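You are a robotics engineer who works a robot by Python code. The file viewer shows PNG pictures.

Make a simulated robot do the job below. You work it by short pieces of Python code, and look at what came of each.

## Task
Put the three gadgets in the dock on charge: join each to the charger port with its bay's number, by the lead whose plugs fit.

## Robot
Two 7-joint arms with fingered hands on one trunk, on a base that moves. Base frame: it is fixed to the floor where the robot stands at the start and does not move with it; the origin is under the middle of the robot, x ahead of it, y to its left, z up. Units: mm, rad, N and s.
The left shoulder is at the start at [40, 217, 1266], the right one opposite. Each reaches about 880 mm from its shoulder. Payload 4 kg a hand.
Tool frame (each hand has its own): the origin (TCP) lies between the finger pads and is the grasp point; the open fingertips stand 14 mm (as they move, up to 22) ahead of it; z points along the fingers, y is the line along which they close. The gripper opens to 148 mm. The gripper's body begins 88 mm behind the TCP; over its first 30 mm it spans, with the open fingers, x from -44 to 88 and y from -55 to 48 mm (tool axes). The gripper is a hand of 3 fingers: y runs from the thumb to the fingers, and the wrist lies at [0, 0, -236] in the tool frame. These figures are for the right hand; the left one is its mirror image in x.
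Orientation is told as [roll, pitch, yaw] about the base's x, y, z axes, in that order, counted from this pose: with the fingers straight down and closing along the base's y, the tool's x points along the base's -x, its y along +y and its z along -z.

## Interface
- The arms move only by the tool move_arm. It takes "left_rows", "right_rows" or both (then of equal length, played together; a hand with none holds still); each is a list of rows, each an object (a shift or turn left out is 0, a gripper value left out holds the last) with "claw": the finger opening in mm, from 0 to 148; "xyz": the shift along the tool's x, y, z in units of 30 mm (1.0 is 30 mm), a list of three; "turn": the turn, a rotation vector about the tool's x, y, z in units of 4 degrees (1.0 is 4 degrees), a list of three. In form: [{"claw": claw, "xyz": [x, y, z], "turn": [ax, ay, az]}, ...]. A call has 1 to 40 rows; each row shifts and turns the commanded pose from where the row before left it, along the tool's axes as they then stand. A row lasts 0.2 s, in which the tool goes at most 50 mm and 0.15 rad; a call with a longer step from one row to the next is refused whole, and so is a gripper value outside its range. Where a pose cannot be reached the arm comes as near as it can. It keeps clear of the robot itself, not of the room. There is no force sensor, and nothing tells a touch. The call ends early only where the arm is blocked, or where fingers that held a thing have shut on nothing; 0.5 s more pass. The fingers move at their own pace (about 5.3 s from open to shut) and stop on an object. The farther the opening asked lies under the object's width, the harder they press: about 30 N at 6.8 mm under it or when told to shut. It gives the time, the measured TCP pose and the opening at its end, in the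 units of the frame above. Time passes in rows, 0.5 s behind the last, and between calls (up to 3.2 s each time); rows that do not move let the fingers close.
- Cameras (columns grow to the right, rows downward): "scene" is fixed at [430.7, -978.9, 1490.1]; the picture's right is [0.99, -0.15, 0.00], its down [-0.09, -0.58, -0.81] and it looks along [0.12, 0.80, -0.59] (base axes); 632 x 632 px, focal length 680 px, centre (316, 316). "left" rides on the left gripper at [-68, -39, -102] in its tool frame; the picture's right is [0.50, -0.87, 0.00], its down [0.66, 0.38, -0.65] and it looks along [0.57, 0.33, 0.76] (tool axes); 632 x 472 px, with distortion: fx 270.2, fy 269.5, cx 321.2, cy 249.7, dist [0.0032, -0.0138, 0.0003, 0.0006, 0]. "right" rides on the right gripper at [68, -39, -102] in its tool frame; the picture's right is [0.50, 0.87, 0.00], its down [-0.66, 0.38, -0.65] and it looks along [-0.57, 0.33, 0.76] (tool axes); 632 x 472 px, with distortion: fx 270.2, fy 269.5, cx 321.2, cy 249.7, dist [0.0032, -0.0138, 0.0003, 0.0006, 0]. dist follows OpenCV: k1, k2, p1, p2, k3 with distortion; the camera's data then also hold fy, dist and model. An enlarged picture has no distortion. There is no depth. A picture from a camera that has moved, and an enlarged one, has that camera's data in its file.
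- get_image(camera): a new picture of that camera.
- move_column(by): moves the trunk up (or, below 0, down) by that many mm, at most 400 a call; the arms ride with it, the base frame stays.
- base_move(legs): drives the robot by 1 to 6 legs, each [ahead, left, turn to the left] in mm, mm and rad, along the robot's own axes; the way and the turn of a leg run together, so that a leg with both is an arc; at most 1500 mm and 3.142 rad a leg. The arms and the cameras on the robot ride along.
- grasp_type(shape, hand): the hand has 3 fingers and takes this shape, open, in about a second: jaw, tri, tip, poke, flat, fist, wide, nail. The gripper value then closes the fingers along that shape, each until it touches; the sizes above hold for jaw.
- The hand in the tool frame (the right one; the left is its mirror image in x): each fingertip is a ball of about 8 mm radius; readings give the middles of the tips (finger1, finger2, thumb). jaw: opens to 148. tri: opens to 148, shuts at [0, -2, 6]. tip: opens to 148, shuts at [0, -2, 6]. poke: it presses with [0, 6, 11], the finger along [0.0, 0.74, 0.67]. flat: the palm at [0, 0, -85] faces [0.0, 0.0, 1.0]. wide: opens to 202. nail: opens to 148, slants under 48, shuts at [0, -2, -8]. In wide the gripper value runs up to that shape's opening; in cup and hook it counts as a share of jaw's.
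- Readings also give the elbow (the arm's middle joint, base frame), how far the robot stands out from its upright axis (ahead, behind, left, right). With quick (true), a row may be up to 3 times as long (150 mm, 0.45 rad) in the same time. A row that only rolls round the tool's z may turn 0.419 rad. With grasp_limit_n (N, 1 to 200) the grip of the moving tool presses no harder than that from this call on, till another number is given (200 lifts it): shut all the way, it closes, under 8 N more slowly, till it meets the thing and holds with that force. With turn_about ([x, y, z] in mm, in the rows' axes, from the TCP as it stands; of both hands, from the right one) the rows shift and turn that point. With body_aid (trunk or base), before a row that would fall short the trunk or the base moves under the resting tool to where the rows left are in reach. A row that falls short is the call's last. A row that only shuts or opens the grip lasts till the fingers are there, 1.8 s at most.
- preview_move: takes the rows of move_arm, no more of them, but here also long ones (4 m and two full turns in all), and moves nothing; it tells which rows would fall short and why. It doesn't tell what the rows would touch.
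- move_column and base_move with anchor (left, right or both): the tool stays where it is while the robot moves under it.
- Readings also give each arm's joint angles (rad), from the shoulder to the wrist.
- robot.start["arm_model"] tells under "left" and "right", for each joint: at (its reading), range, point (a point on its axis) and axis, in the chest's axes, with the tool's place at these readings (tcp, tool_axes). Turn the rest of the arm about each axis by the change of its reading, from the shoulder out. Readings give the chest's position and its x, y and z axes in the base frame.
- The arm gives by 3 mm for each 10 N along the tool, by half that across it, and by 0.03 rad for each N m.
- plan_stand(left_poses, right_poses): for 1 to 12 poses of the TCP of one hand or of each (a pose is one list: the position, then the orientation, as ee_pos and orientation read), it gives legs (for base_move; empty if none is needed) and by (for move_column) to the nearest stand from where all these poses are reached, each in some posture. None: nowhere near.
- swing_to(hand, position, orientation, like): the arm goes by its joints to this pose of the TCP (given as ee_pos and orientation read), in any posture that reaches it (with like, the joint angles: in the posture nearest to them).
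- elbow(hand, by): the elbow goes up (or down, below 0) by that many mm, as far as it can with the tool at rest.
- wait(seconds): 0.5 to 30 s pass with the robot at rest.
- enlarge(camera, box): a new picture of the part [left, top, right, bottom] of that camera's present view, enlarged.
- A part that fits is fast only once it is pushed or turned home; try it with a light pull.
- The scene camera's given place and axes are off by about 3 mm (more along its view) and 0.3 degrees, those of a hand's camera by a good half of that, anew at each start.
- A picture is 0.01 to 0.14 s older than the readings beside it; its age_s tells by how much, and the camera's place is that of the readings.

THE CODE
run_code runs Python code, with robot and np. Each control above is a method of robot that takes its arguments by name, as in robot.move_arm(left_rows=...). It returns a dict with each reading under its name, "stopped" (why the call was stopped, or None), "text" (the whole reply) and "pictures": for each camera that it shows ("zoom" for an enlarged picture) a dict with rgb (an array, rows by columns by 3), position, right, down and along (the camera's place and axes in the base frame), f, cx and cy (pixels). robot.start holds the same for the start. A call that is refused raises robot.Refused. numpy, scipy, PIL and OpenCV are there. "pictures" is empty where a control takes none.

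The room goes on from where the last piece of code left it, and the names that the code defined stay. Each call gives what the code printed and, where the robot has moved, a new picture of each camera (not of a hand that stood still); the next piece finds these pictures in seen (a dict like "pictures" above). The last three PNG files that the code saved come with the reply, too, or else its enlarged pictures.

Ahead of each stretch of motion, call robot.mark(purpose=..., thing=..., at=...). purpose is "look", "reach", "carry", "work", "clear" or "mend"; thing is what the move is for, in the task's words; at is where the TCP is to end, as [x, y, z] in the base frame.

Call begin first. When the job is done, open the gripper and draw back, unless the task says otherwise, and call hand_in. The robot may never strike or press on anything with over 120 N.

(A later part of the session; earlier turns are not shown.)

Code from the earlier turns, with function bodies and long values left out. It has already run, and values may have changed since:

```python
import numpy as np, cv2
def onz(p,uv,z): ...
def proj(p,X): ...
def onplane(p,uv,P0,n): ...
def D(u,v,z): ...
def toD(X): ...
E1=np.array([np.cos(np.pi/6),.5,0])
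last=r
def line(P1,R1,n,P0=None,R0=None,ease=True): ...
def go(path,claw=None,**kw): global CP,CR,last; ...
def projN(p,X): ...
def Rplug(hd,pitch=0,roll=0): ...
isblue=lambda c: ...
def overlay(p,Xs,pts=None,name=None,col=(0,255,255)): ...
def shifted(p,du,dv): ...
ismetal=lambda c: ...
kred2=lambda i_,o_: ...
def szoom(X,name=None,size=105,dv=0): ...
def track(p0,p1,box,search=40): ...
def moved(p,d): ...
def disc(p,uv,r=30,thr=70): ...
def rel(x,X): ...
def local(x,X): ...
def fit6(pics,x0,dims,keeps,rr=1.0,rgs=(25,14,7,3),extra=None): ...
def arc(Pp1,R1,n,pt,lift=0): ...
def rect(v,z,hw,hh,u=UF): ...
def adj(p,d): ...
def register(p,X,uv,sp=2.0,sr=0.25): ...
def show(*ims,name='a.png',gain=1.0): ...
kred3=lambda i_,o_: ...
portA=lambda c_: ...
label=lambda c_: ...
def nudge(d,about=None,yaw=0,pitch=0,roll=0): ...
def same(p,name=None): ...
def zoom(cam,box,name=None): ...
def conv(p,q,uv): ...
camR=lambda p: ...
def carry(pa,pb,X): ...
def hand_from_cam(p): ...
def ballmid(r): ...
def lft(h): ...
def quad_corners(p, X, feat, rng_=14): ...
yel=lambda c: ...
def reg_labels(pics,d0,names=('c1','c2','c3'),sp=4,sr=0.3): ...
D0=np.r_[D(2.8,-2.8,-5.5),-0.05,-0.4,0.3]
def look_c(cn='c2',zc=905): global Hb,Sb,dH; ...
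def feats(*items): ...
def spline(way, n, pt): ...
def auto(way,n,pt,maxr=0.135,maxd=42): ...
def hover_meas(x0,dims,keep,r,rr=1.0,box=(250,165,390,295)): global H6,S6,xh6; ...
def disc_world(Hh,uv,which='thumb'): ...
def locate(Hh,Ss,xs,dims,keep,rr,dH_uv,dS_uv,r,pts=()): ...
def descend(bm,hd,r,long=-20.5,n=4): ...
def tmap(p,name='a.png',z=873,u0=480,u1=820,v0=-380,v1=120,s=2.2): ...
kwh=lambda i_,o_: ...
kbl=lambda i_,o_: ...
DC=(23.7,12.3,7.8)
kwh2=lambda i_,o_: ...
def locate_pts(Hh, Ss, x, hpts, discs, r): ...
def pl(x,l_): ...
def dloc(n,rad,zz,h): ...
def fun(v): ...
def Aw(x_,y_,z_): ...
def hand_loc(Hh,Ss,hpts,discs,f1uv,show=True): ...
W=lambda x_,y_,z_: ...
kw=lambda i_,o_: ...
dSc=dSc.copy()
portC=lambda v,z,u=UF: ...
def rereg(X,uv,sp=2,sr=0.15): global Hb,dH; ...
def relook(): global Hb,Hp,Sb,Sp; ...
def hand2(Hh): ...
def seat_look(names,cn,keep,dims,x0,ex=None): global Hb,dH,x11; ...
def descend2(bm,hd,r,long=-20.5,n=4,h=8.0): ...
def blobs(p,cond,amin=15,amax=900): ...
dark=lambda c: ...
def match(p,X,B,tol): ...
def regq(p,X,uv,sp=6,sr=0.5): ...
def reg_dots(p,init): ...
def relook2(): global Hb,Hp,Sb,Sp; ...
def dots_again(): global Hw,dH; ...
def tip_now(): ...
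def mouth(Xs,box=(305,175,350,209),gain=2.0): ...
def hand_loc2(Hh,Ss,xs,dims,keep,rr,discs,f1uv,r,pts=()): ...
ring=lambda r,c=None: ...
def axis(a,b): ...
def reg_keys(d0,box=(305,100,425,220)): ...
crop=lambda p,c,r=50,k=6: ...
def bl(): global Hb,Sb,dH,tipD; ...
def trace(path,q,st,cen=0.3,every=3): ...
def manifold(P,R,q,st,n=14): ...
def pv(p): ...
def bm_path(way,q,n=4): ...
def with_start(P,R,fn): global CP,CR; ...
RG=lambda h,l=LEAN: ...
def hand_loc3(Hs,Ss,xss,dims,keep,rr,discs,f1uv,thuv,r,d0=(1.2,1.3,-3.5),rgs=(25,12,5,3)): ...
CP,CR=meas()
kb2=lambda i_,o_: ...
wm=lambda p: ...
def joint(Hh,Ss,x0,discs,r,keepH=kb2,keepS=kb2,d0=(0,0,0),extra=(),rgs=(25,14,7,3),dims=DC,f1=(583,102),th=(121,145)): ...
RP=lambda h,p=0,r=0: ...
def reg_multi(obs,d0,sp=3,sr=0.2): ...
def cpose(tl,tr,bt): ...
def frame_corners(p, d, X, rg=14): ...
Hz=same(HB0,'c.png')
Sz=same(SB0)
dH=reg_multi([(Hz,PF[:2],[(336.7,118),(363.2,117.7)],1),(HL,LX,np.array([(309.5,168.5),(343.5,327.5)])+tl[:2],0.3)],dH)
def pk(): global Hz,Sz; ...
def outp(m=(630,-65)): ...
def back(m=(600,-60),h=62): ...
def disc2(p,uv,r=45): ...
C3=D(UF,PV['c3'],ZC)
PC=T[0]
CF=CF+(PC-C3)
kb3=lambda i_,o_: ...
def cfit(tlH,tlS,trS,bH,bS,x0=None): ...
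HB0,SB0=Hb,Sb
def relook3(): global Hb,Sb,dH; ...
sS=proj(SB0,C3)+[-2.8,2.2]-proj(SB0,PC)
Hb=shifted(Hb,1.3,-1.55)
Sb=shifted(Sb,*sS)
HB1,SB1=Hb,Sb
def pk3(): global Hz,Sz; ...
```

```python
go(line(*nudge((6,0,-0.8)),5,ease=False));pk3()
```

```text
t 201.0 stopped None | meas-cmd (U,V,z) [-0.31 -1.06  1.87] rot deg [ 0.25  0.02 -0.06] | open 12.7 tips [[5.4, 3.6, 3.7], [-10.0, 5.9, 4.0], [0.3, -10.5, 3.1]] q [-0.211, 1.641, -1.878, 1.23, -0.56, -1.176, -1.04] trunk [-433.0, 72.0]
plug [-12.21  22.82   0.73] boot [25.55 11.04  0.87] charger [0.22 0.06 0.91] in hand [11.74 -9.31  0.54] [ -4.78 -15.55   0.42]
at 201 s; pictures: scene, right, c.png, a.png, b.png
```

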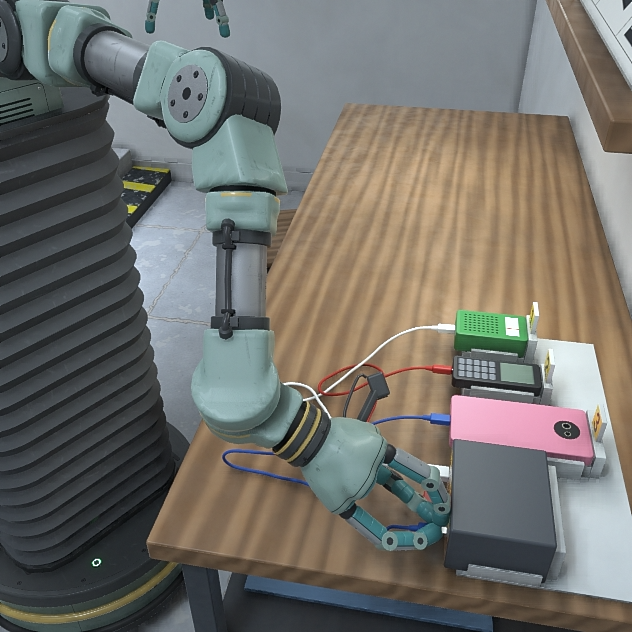

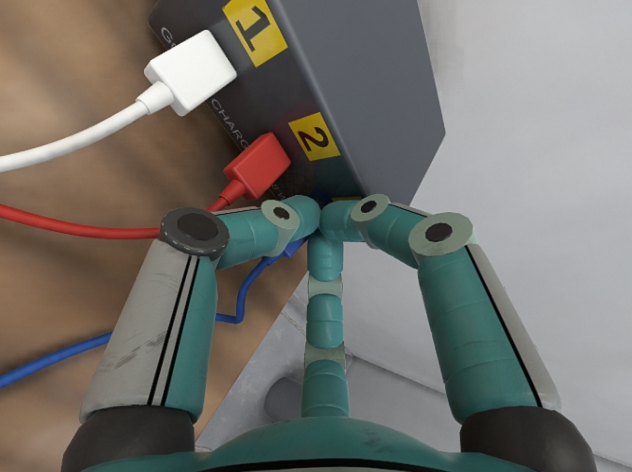

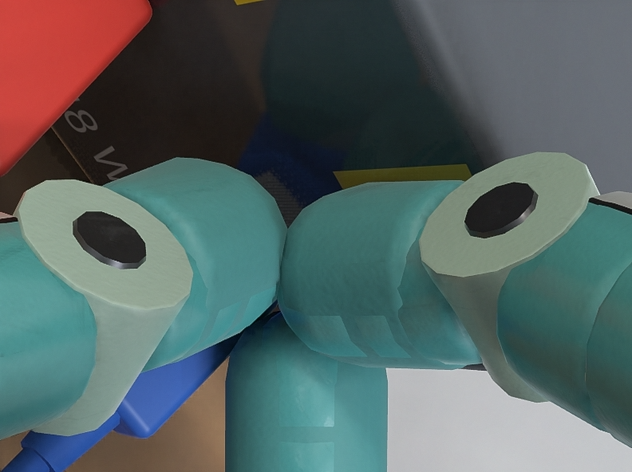

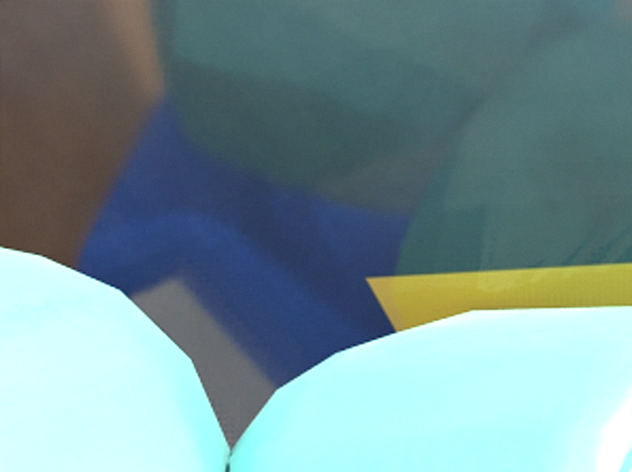

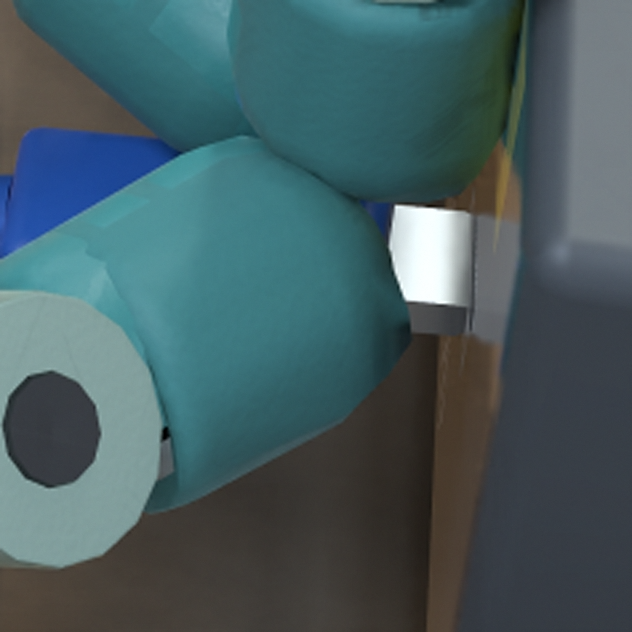

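```python
Hw=zoom('right',[215,170,375,330],'a.png');Sz=same(SB0,'b.png');Sw=szoom(D(720,-335,890),'c.png',140)
```

```text
at 201 s; pictures: a.png, b.png, c.png
```

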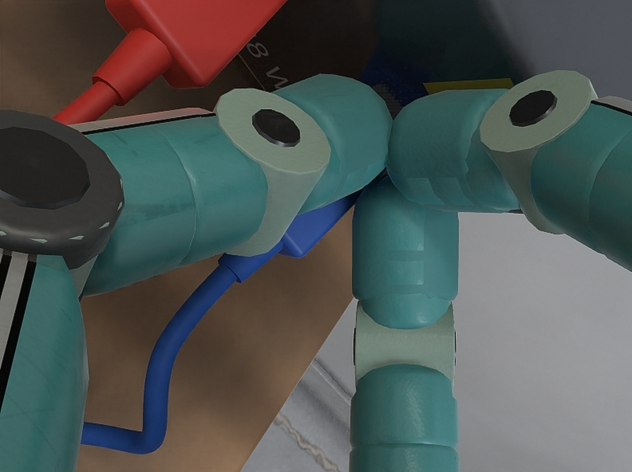

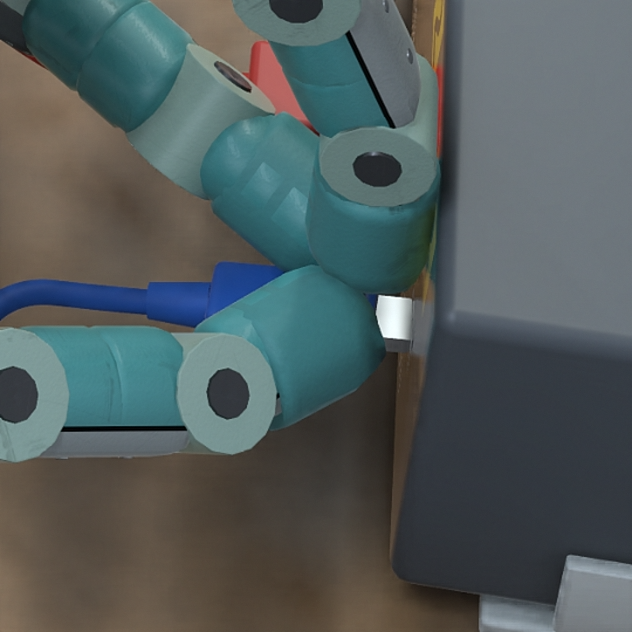

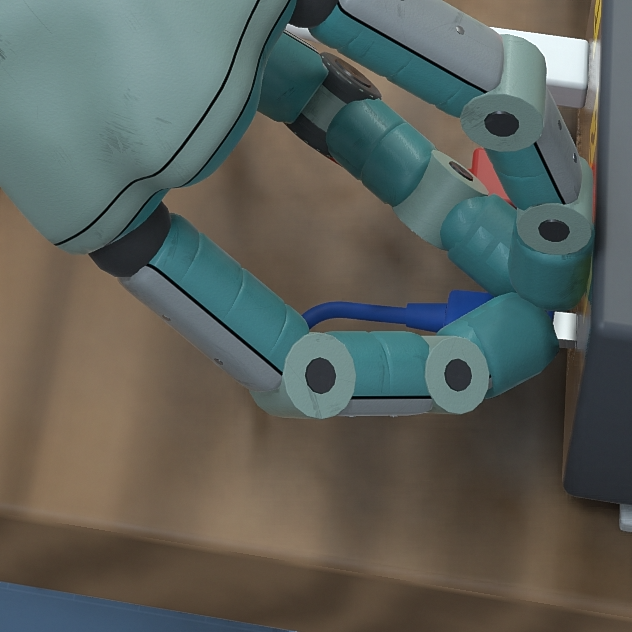

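```python
dH=reg_labels([zoom('right',[215,0,375,190])],dH,names=('c1','c2'));Hb=adj(Hw,dH);Sb=shifted(adj(Sz,dSc),*sS)
b_,=feats(('boot',(232,269),(147,299.5)));axis(b_,toD(PC))
P_,R_=hand2(Hb);print('ballmid',toD(P_+R_@ballmid(10)-PC),'tips',[toD(P_+R_@np.array(t)-PC) for t in last['right_fingertips']])
print(toD(onz(Hb,(150,440),872.3)),proj(Sw,onz(Hb,(150,440),872.3)))
```

```text
labels [65, 53] rms 0.22 [ 1.71 -2.92 -5.44] [-0.25 -0.64  0.3 ]
boot [ 741.84 -337.6   893.51] [0.6, 0.6]
len 38.08627042205762 yaw -4.890641298023802 pitch(nose up) 9.915444753892857
ballmid [-12.07   1.84   7.  ] tips [array([-7.64,  1.91, 17.84]), array([-14.12,  -8.24,   7.97]), array([-14.49,  11.14,   8.21])]
[ 717.03 -359.11  872.3 ] [286.84 448.44]
at 201 s; pictures: 591_zoom.png
```

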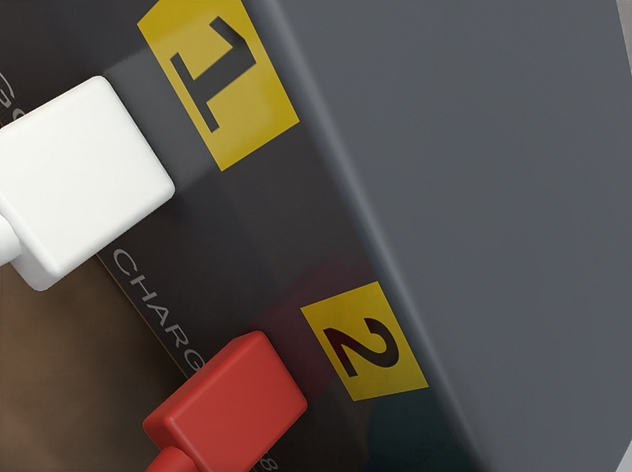

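```python
robot.mark(purpose='mend',thing='blue lead, small plug hanging in charger port 3',at=(CP+D(-11,0,-7)).tolist())
go([(CP+D(*w),CR) for w in[(-1,0,0.8),(-4,0,1.5),(-7.5,0,1.5),(-10,0,1),(-11,0,0.5)]],claw=22.5,grasp_limit_n=5)
H6=zoom('right',(250,165,390,295),'a.png');Sz=same(SB0,'b.png')
```

```text
t 202.6 stopped None | meas-cmd (U,V,z) [-1.41 -1.84  0.57] rot deg [ 0.16 -0.07 -0.12] | open 22.3 tips [[19.1, 10.9, 6.7], [-16.8, 10.1, 5.8], [-0.5, -20.1, 5.8]] q [-0.216, 1.644, -1.888, 1.271, -0.531, -1.22, -1.047] trunk [-433.0, 72.0]
at 203 s; pictures: scene, right, a.png, b.png
```

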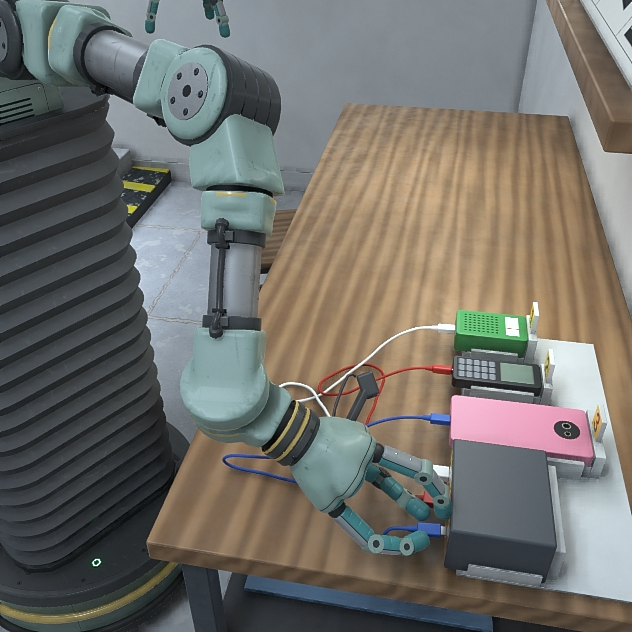

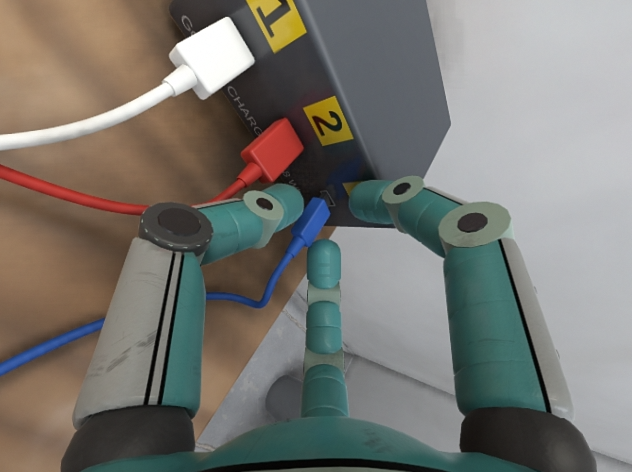

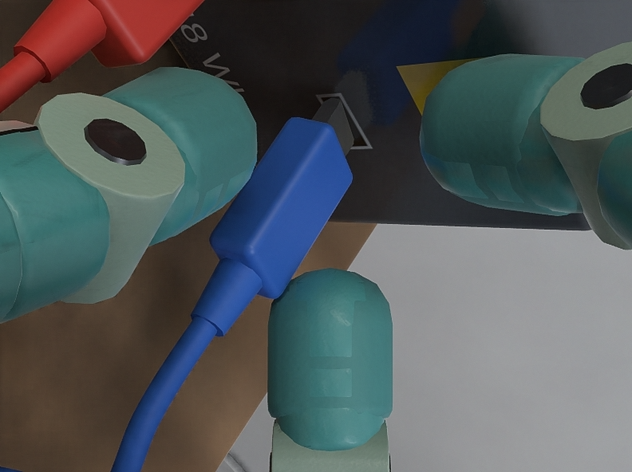

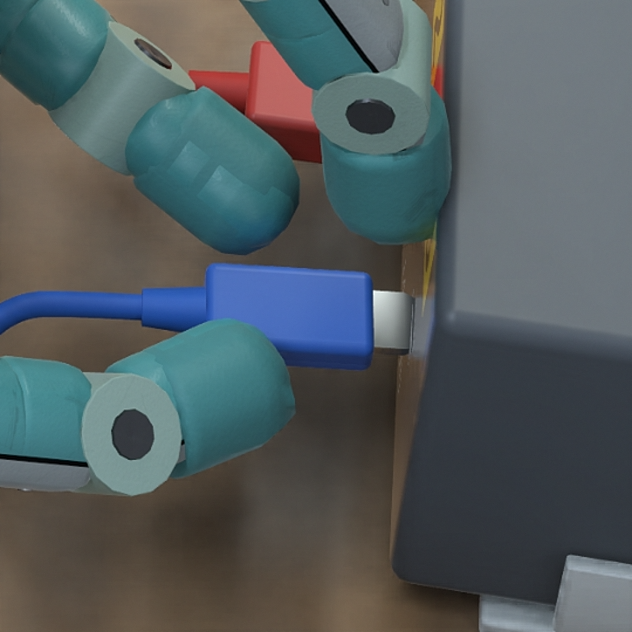

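```python
dH=reg_labels([zoom('right',[215,0,375,190])],dH,names=('c1','c2'));Hb=adj(H6,dH);Sb=shifted(adj(Sz,dSc),*sS);print(projN(Hb,CF))
x9,X9,E9=fit6([Hb,Sb],[*(PC+D(-5.4,0,-0.5)),-20,6,5],DC,[lambda i_,o_:isblue(i_)&~isblue(o_)&(o_[:,0]>o_[:,1]-6),kb3],rgs=(12,6,3),extra=[(Hb,(207,326),(-33.4,0,0)),(Sb,(142,306.5),(-33.4,0,0))])
show(overlay(Hb,[X9],E9[0]),overlay(Sb,[X9],E9[1]),name='a.png',gain=1.3)
P_,R_=hand2(Hb);Rf=Rplug(*x9[3:]);print(toD(x9[:3]-PC),'ballmid',Rf.T@(P_+R_@ballmid(20)-x9[:3]),'tips',[toD(P_+R_@np.array(t)-PC) for t in last['right_fingertips']])
n=R_@np.array([.5,-.866,0]);dt=R_.T@(onplane(Hb,(607,86),P_+8.34*n,n)-P_);tt=onplane(Hb,(115.5,141.5),P_+8.34*R_[:,0],R_[:,0])
print('thumb disc',proj(Sb,tt),(153,53),'f1far',proj(Sb,P_+R_@dloc('f1far',dt@E1,dt[2],8.34)),(370,116),toD(tt))
```

```text
labels [53, 58] rms 0.26 [ 1.86 -2.27 -7.06] [-0.17 -0.84  0.22]
[[315.1   96.44]
 [339.86  94.19]
 [372.14 150.12]
 [347.76 151.1 ]]
[ 620.76 -573.79  899.69  -14.82    2.27   15.65] [65, 38] [0.51, 1.14]
[-5.48  0.37 -0.35] ballmid [-19.66   3.29   2.41] tips [array([-7.15,  2.73, 28.34]), array([-25.24, -15.67,   3.35]), array([-25.85,  18.57,   1.04])]
thumb disc [153.41  52.92] (153, 53) f1far [367.65 119.16] (370, 116) [ 738.47 -308.58  913.5 ]
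at 203 s; pictures: a.png
```

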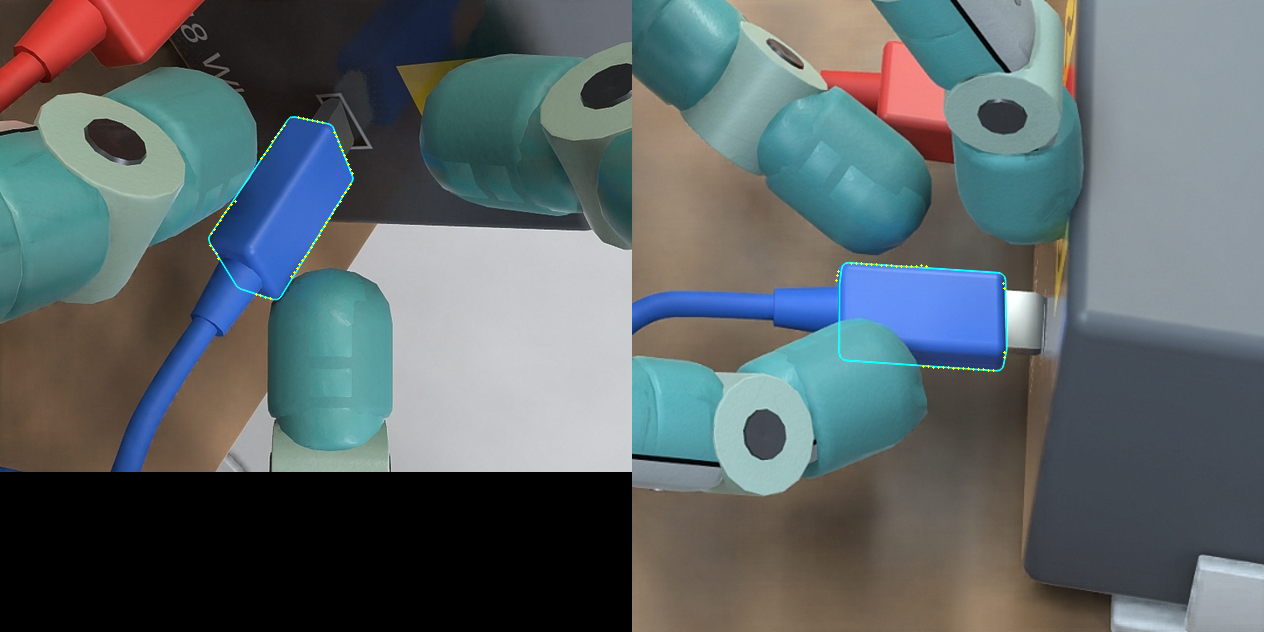

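```python
bm=np.array([-19.66,3.29,2.41]);c_=CP+CR@ballmid(20);dl=Rf@(np.array([-20.5,0.5,-0.6])-bm)
path=[nudge(toD(dl)*np.array([a,a,b]),c_,roll=14*b) for a,b in[(.7,.15),(1,.55),(1,.9),(1,1)]]
go(path)
def hang(x0,bH,bS):
    global dH,Hb,Sb,x9,Rf,bm
    dH=reg_labels([zoom('right',[215,0,375,190])],D0+0,names=('c1','c2'));Hb=adj(same(H6,'a.png'),dH);Sb=shifted(adj(same(SB0,'b.png'),dSc),*sS)
    x9,X9,E9=fit6([Hb,Sb],x0,DC,[lambda i_,o_:isblue(i_)&~isblue(o_)&(o_[:,0]>o_[:,1]-6),kb3],rgs=(12,6,3),extra=[(Hb,bH,(-33.4,0,0)),(Sb,bS,(-33.4,0,0))] if bH else None)
    show(overlay(Hb,[X9,CF],E9[0]),overlay(Sb,[X9],E9[1]),name='c.png',gain=1.3)
    P_,R_=hand2(Hb);Rf=Rplug(*x9[3:]);bm=Rf.T@(P_+R_@ballmid(20)-x9[:3]);print(toD(x9[:3]-PC),'ballmid',bm,'tips',[Rf.T@(P_+R_@np.array(t)-x9[:3]) for t in last['right_fingertips']])
    print('thumb disc',proj(Sb,onplane(Hb,disc2(Hb,(115,141)),P_+8.34*R_[:,0],R_[:,0])))
hang(x9,None,None)
```

```text
t 203.8 stopped None | meas-cmd (U,V,z) [ 0.41 -0.78  0.55] rot deg [-0.08  0.02 -0.21] | open 21.7 tips [[17.7, 9.2, 5.8], [-16.8, 10.1, 5.8], [-0.5, -20.1, 5.8]] q [-0.279, 1.546, -1.97, 1.093, -0.545, -1.4, -0.585] trunk [-433.0, 72.0]
labels [53, 58] rms 0.22 [ 1.38 -1.16 -6.92] [-0.09 -0.68  0.33]
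[ 620.77 -573.76  899.6   -14.03    2.17   16.19] [69, 43] [0.46, 1.15]
[-5.47  0.4  -0.44] ballmid [-19.46   1.11   0.07] tips [array([-2.46,  2.66, 24.66]), array([-20.83, -15.87,   2.08]), array([-18.41,  18.16,  -1.71])]
thumb disc [155.82  63.18]
at 204 s; pictures: scene, right, a.png, b.png, c.png
```

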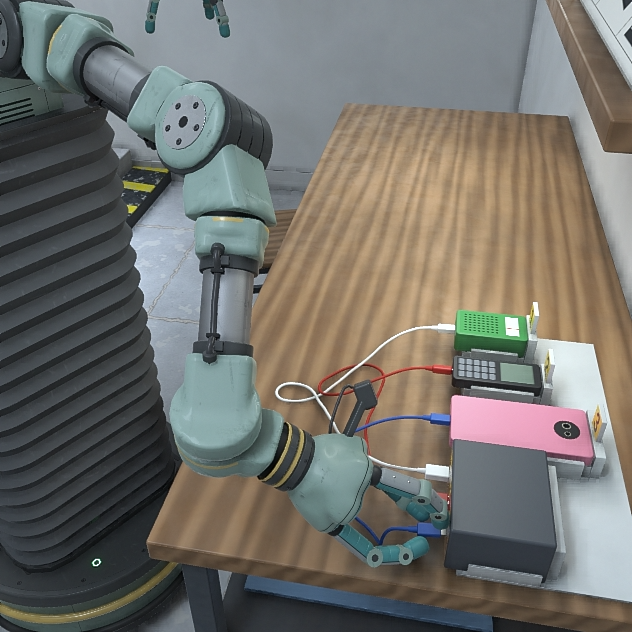

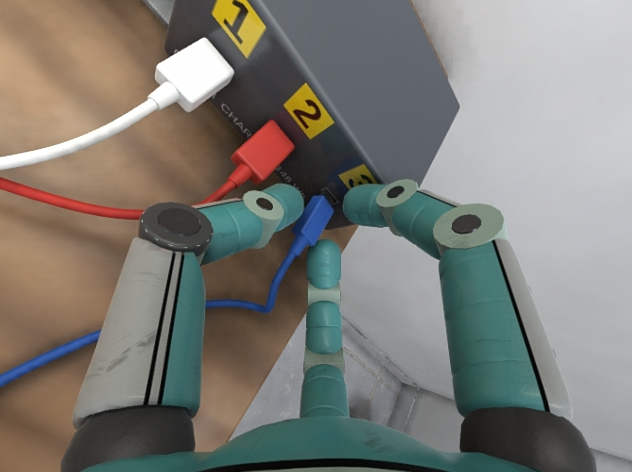

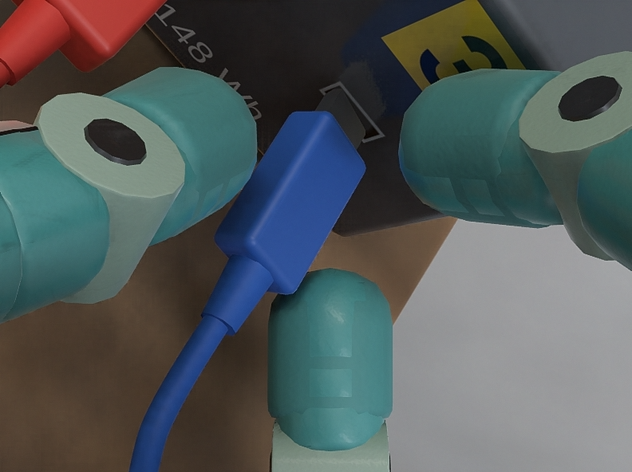

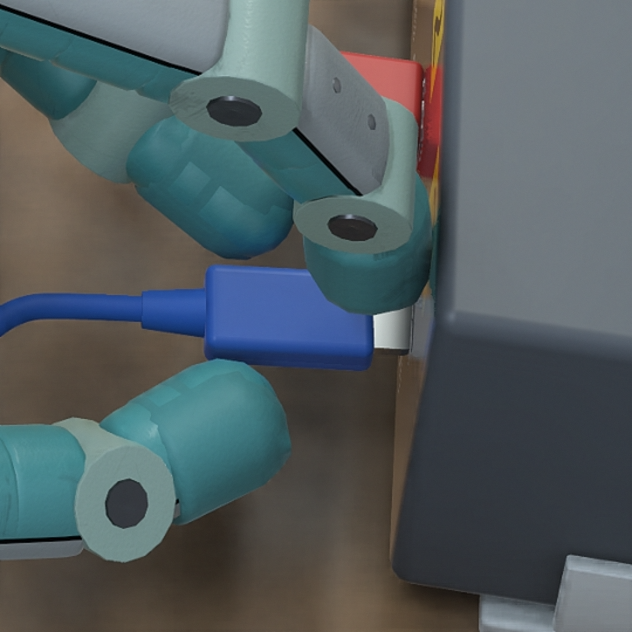

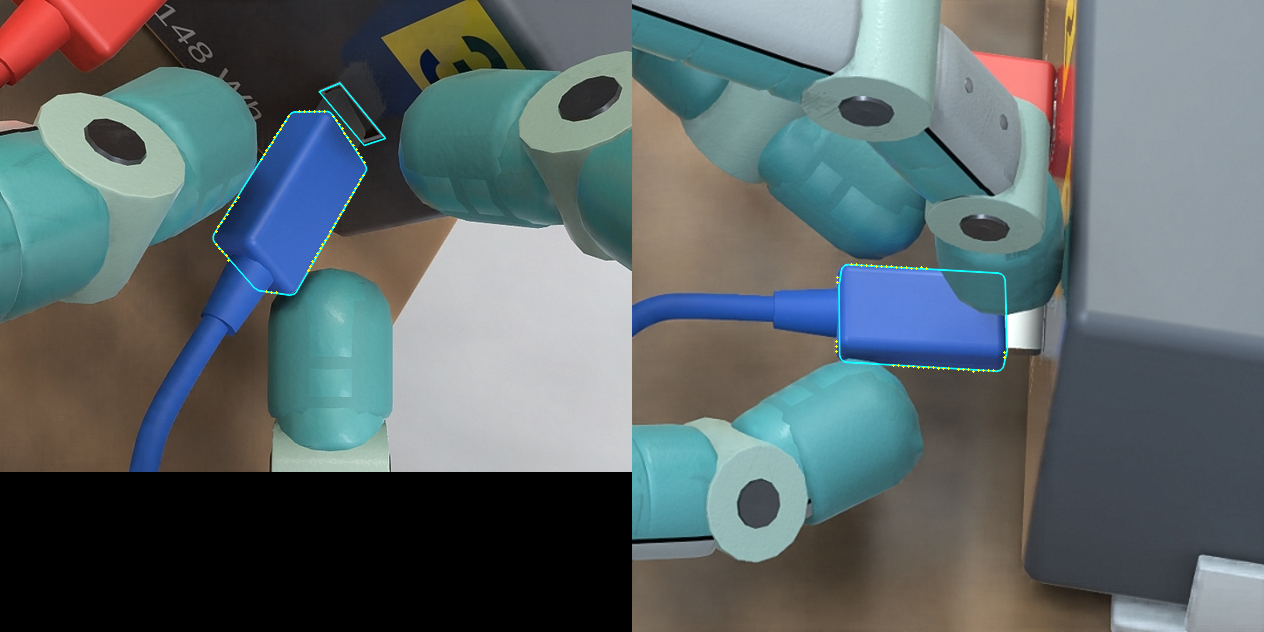

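```python
go([(CP+Rf@np.array([-1.0,-0.3,-1.5])*s,CR) for s in(.4,.8,1,1,1)],claw=4,grasp_limit_n=5)
hang(x9,None,None)
```

```text
t 205.7 stopped None | meas-cmd (U,V,z) [-1.   -1.64  0.61] rot deg [-0.17  0.02 -0.19] | open 9.7 tips [[5.7, 2.7, 2.2], [-11.4, 9.2, 5.8], [-0.6, -12.9, 6.1]] q [-0.283, 1.539, -1.972, 1.091, -0.536, -1.407, -0.586] trunk [-433.0, 72.0]
labels [47, 61] rms 0.21 [ 2.01 -2.76 -6.32] [-0.07 -0.69  0.32]
[ 620.14 -574.19  899.87  -10.45    1.66   10.41] [18, 19] [0.53, 1.32]
[-5.93 -0.21 -0.17] ballmid [-20.67   2.01  -2.46] tips [array([-14.78,   1.46,  13.19]), array([-20.23, -11.92,   1.41]), array([-17.34,  12.48,   0.14])]
thumb disc [131.01  70.47]
at 206 s; pictures: scene, right, a.png, b.png, c.png
```

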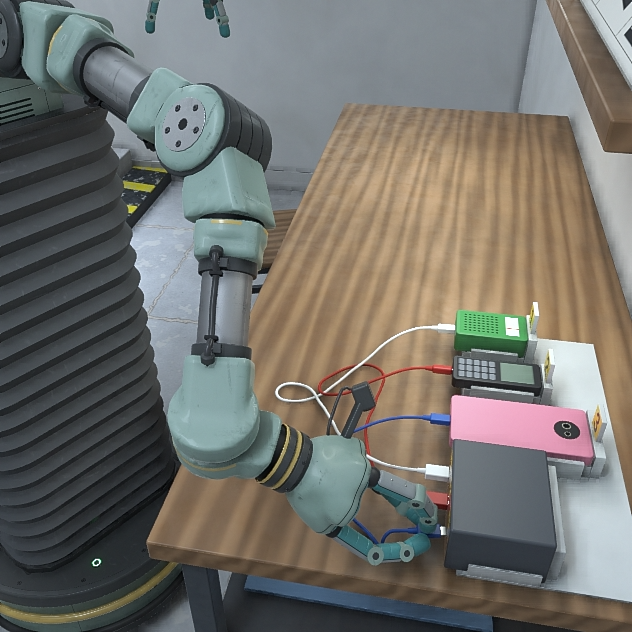

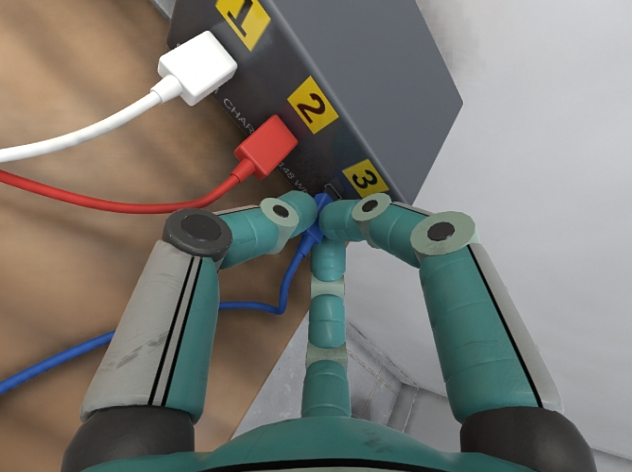

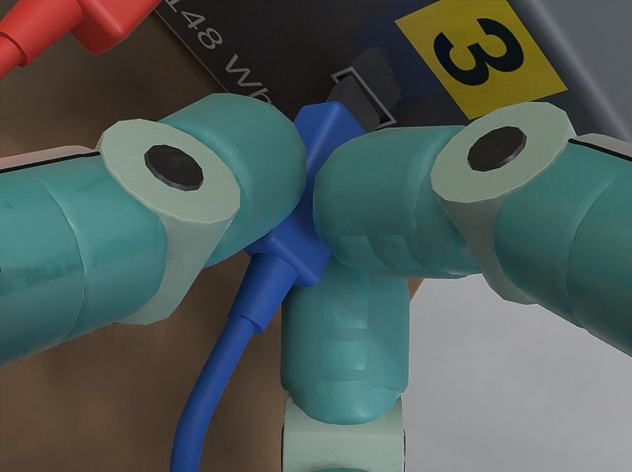

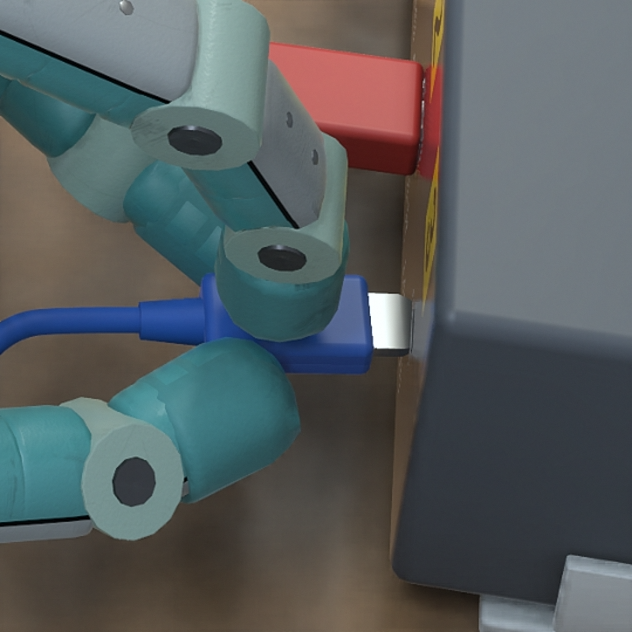

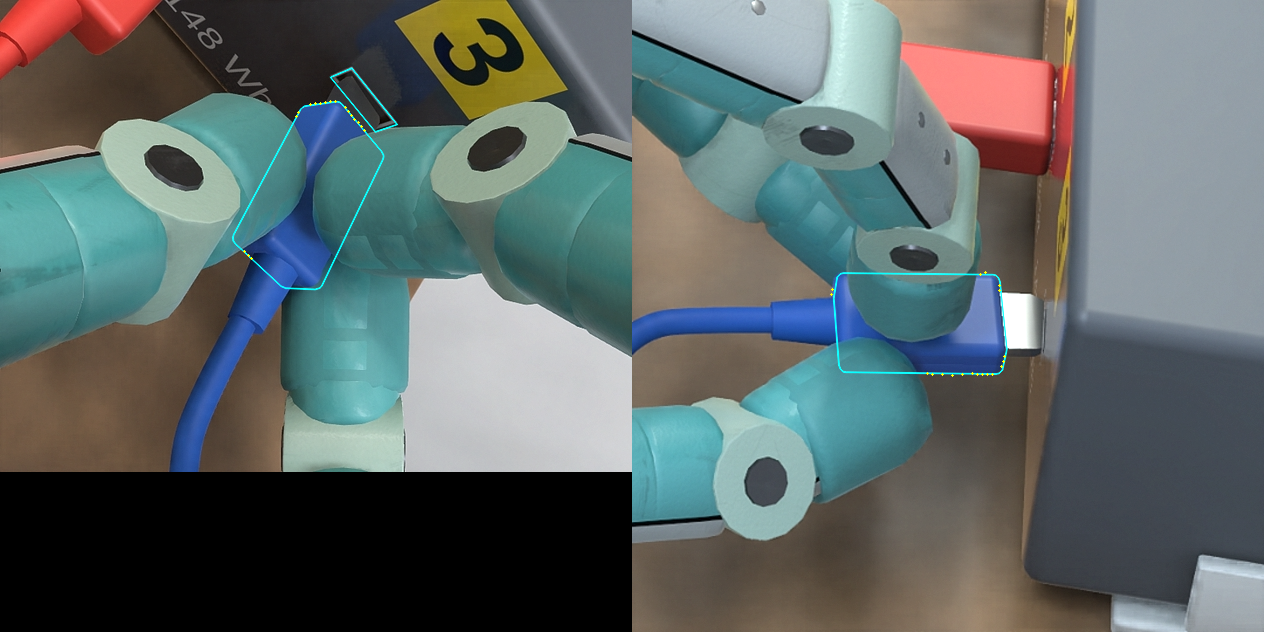

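```python
b_,=feats(('boot',(246,324),(140,320.5)));axis(b_,toD(x9[:3]))
x9,X9,E9=fit6([Hb,Sb],x9,DC,[lambda i_,o_:isblue(i_)&~isblue(o_)&(o_[:,0]>o_[:,1]-6),kb3],rgs=(6,3),extra=[(Hb,(246,324),(-33.4,0,0)),(Sb,(140,320.5),(-33.4,0,0))])
tip=x9[:3]+Rplug(*x9[3:])@np.array([6.3,0,0]);e_=toD(tip-PC);print(e_)
rl=-0.5*(x9[5]+12.5)
go([nudge(np.array([-2.0-e_[0],-e_[1],-e_[2]])*a,tip,yaw=-(x9[3]+19)*b,pitch=-x9[4]*b,roll=rl*b) for a,b in[(.8,.12),(1,.5),(1,.88),(1,1)]])
Hw=zoom('right',[215,0,375,190]);dH=reg_labels([Hw,zoom('right',[285,60,445,290])],D0);Hb=adj(same(HB0,'a.png'),dH);Sb=shifted(adj(same(SB0,'b.png'),dSc),*sS);print(projN(Hb,CF))
```

```text
boot [ 740.56 -345.83  899.15] [0.19, 0.19]
len 33.093793347502476 yaw 8.38354599933467 pitch(nose up) 1.2699122568866692
[ 620.26 -574.21  899.75  -10.42    0.88    9.53] [19, 20] [0.37, 1.48]
[ 0.41  0.75 -0.19]
t 207.0 stopped None | meas-cmd (U,V,z) [-1.69 -0.85  1.84] rot deg [-0.05  0.05 -0.24] | open 9.8 tips [[5.7, 2.7, 2.2], [-11.9, 8.1, 6.0], [-0.6, -12.9, 6.1]] q [-0.192, 1.691, -1.829, 1.367, -0.471, -1.1, -1.11] trunk [-433.0, 72.0]
labels [52, 58, 29, 0, 51, 31] rms 0.22 [ 0.58 -2.83 -5.94] [-0.22 -0.75  0.3 ]
[[308.55 102.33]
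 [338.94  97.42]
 [387.47 159.47]
 [357.35 162.76]]
at 207 s; pictures: scene, right, a.png, b.png
```

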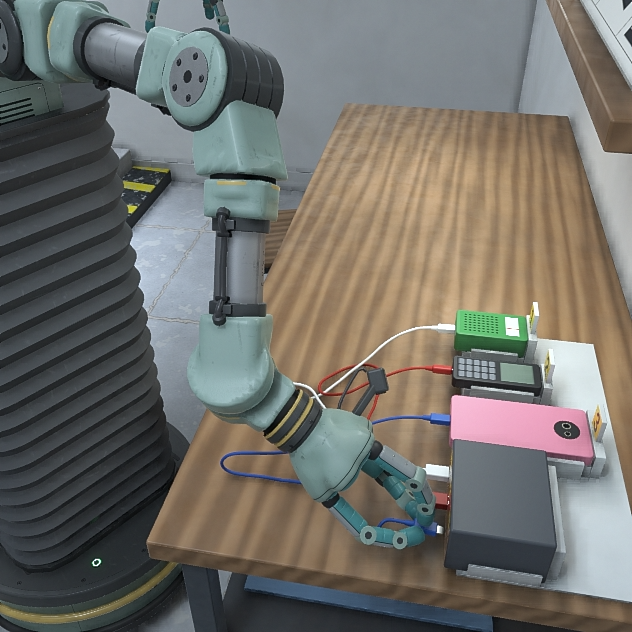

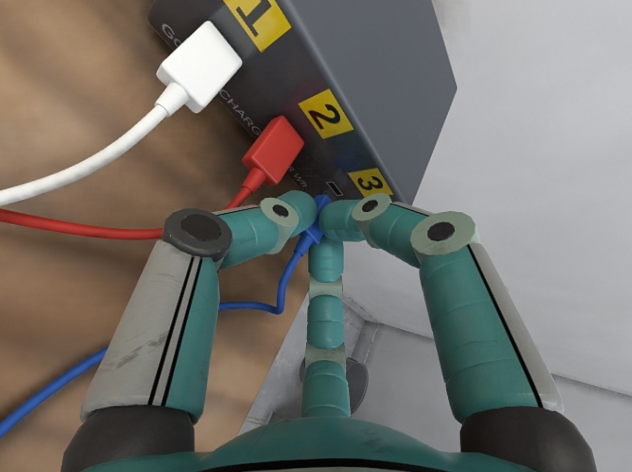

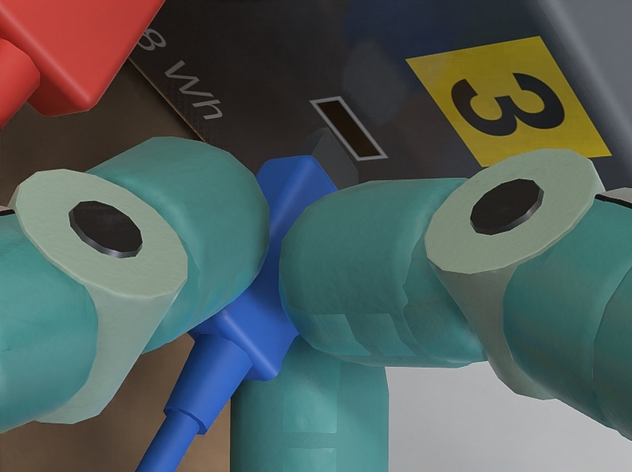

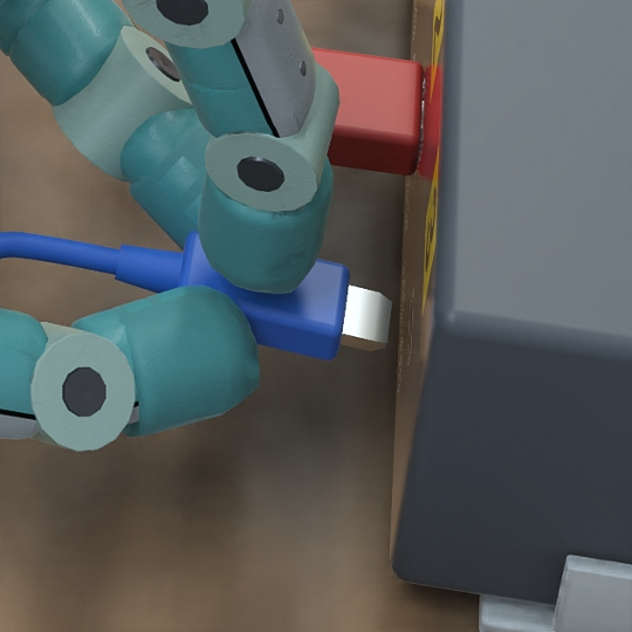

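```python
show(crop(Hb,(345,140),50,6)*2.2,crop(Sb,(360,315),50,6),name='a.png');show(crop(Hb,(190,415),50,6)*1.5,crop(Sb,(140,265),50,6),name='b.png')
```

```text
at 207 s; pictures: a.png, b.png
```

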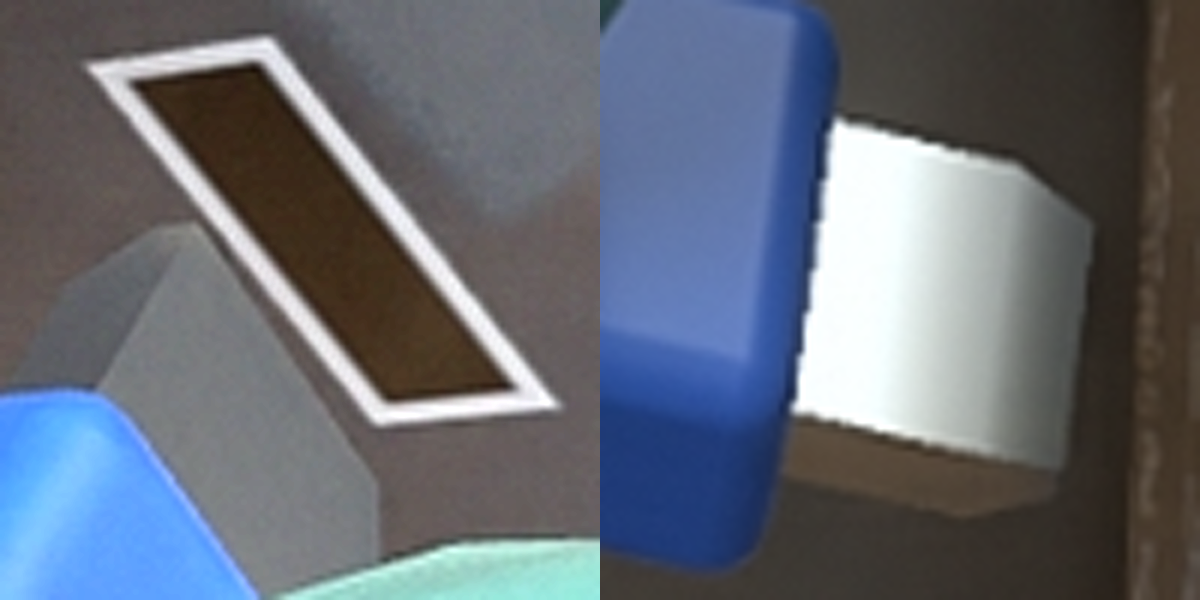

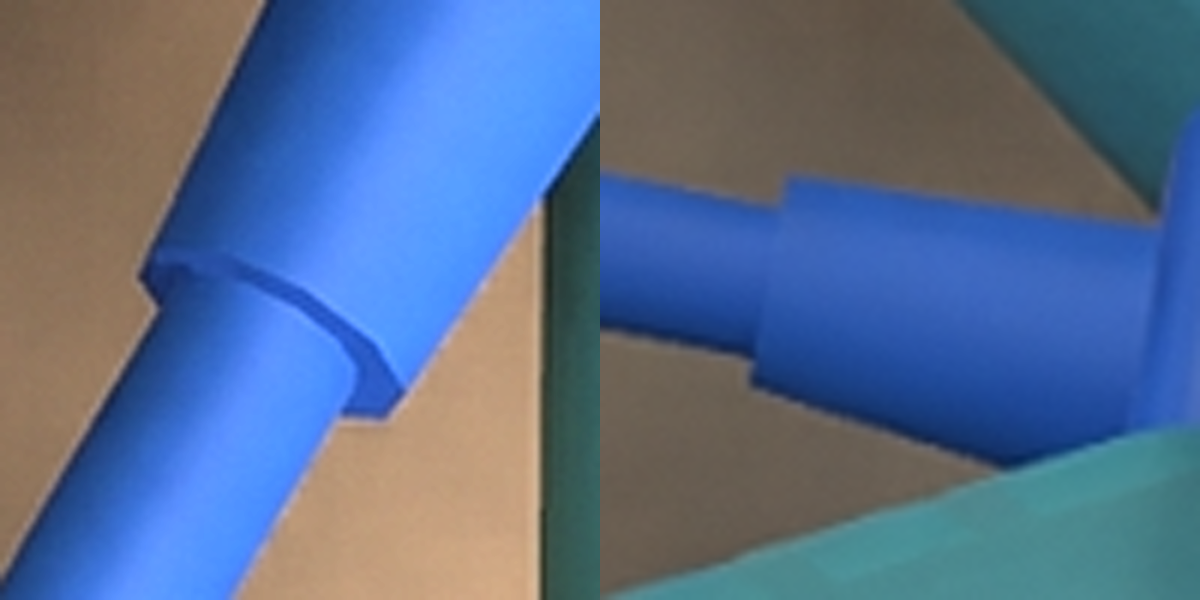

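```python
Hb=shifted(Hb,0.7,-1.57);HB1,SB1=Hb,Sb
F1=[np.array(x,float) for x in[((327.3,126.8),(392.3,302.5)),((358,170.5),(386.7,343.2)),((184.8,421),(118.3,261.3))]]
tipD=cpose(*F1);x9,tip=cfit(F1[0][0],F1[0][1],F1[1][1],F1[2][0],F1[2][1])
P_,R_=hand2(Hb);Rf=Rplug(*x9[3:]);print([Rf.T@(P_+R_@np.array(t)-x9[:3]) for t in last['right_fingertips']])
```

```text
tipL [ 776.38 -337.23  900.69] [0.02, 0.02]
tipR [ 775.84 -344.39  900.63] [0.05, 0.05]
boot [ 736.46 -337.97  901.54] [0.04, 0.04]
len 39.771808682939 yaw -4.092486480199744 pitch(nose up) -1.8500212067405934
roll 0.4732074481689787 w 7.175546746254794 tip-port [-3.12 -0.01  0.21]
tipL [ 776.38 -337.23  900.69] [0.02, 0.02]
boot [ 736.46 -337.97  901.54] [0.04, 0.04]
[ 616.99 -572.47  900.5   -23.18   -1.79    0.05] [9, 18] [1.96, 0.85]
tip-port [-3.2  -0.07  0.26] yaw -4.181730127467553 pitch -1.7937538277303764 roll 0.05066270413777464
[array([-14.87,   1.5 ,  13.59]), array([-19.46, -11.57,   0.88]), array([-17.96,  12.22,   0.41])]
at 207 s; pictures: c.png
```

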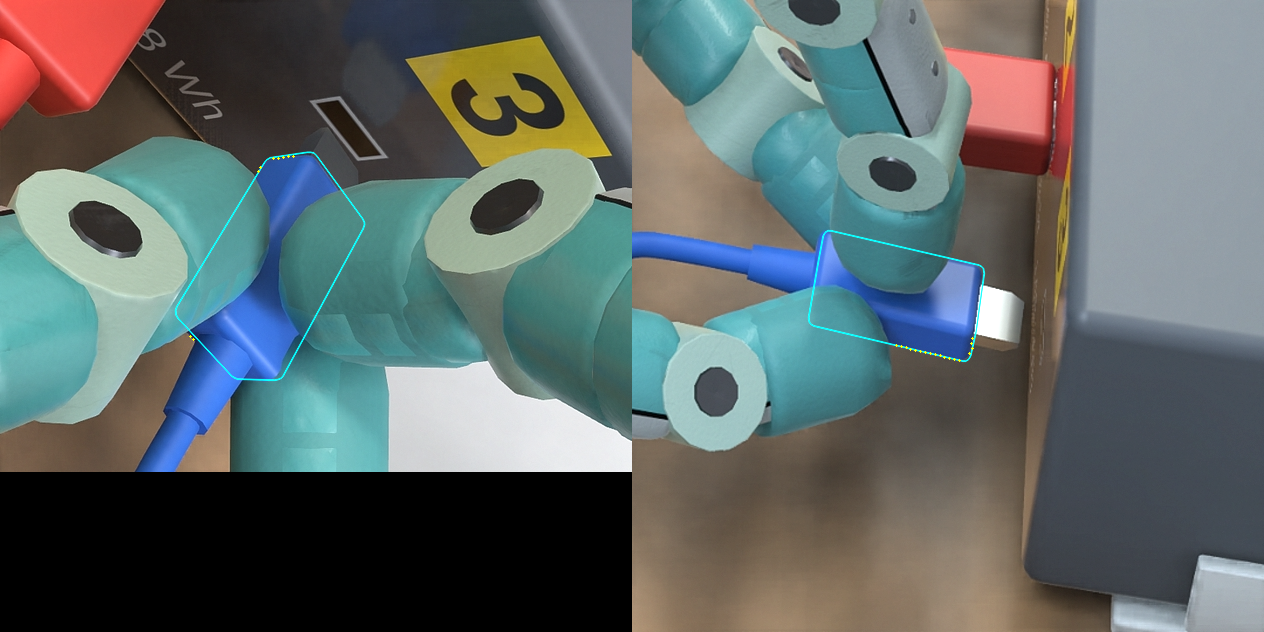

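```python
go(line(*nudge((1.7,0.03,-0.23),tip,yaw=4.1,pitch=2.1),3))
def relook4():
    global Hb,Sb,dH
    dH=reg_labels([zoom('right',[215,0,375,190]),zoom('right',[285,60,445,290])],D0);Hb=shifted(adj(same(HB0),dH),0.7,-1.57);Sb=shifted(adj(same(SB0),dSc),*sS);print(projN(Hb,CF))
    print('in hand',track(HB1,Hb,[150,390,215,450],30),track(HB1,Hb,[262,148,325,185],25))
relook4();show(crop(Hb,(345,140),50,6)*2.2,crop(Sb,(370,320),50,6),name='a.png');show(crop(Hb,(190,415),50,6)*1.5,crop(Sb,(150,285),50,6),name='b.png')
```

```text
t 208.1 stopped None | meas-cmd (U,V,z) [-1.19 -0.73 -0.5 ] rot deg [ 0.25  0.33 -0.1 ] | open 9.8 tips [[5.7, 2.7, 2.2], [-11.9, 8.1, 6.0], [-0.6, -12.9, 6.1]] q [-0.208, 1.641, -1.874, 1.3, -0.476, -1.211, -1.025] trunk [-433.0, 72.0]
labels [43, 59, 30, 0, 52, 33] rms 0.26 [ 1.06 -2.85 -6.37] [-0.23 -0.77  0.35]
[[317.95 104.98]
 [349.29  98.94]
 [395.7  166.2 ]
 [364.66 170.47]]
in hand [-1.42 -1.14  0.96] [-0.4   0.55  0.99]
at 208 s; pictures: scene, right, a.png, b.png
```

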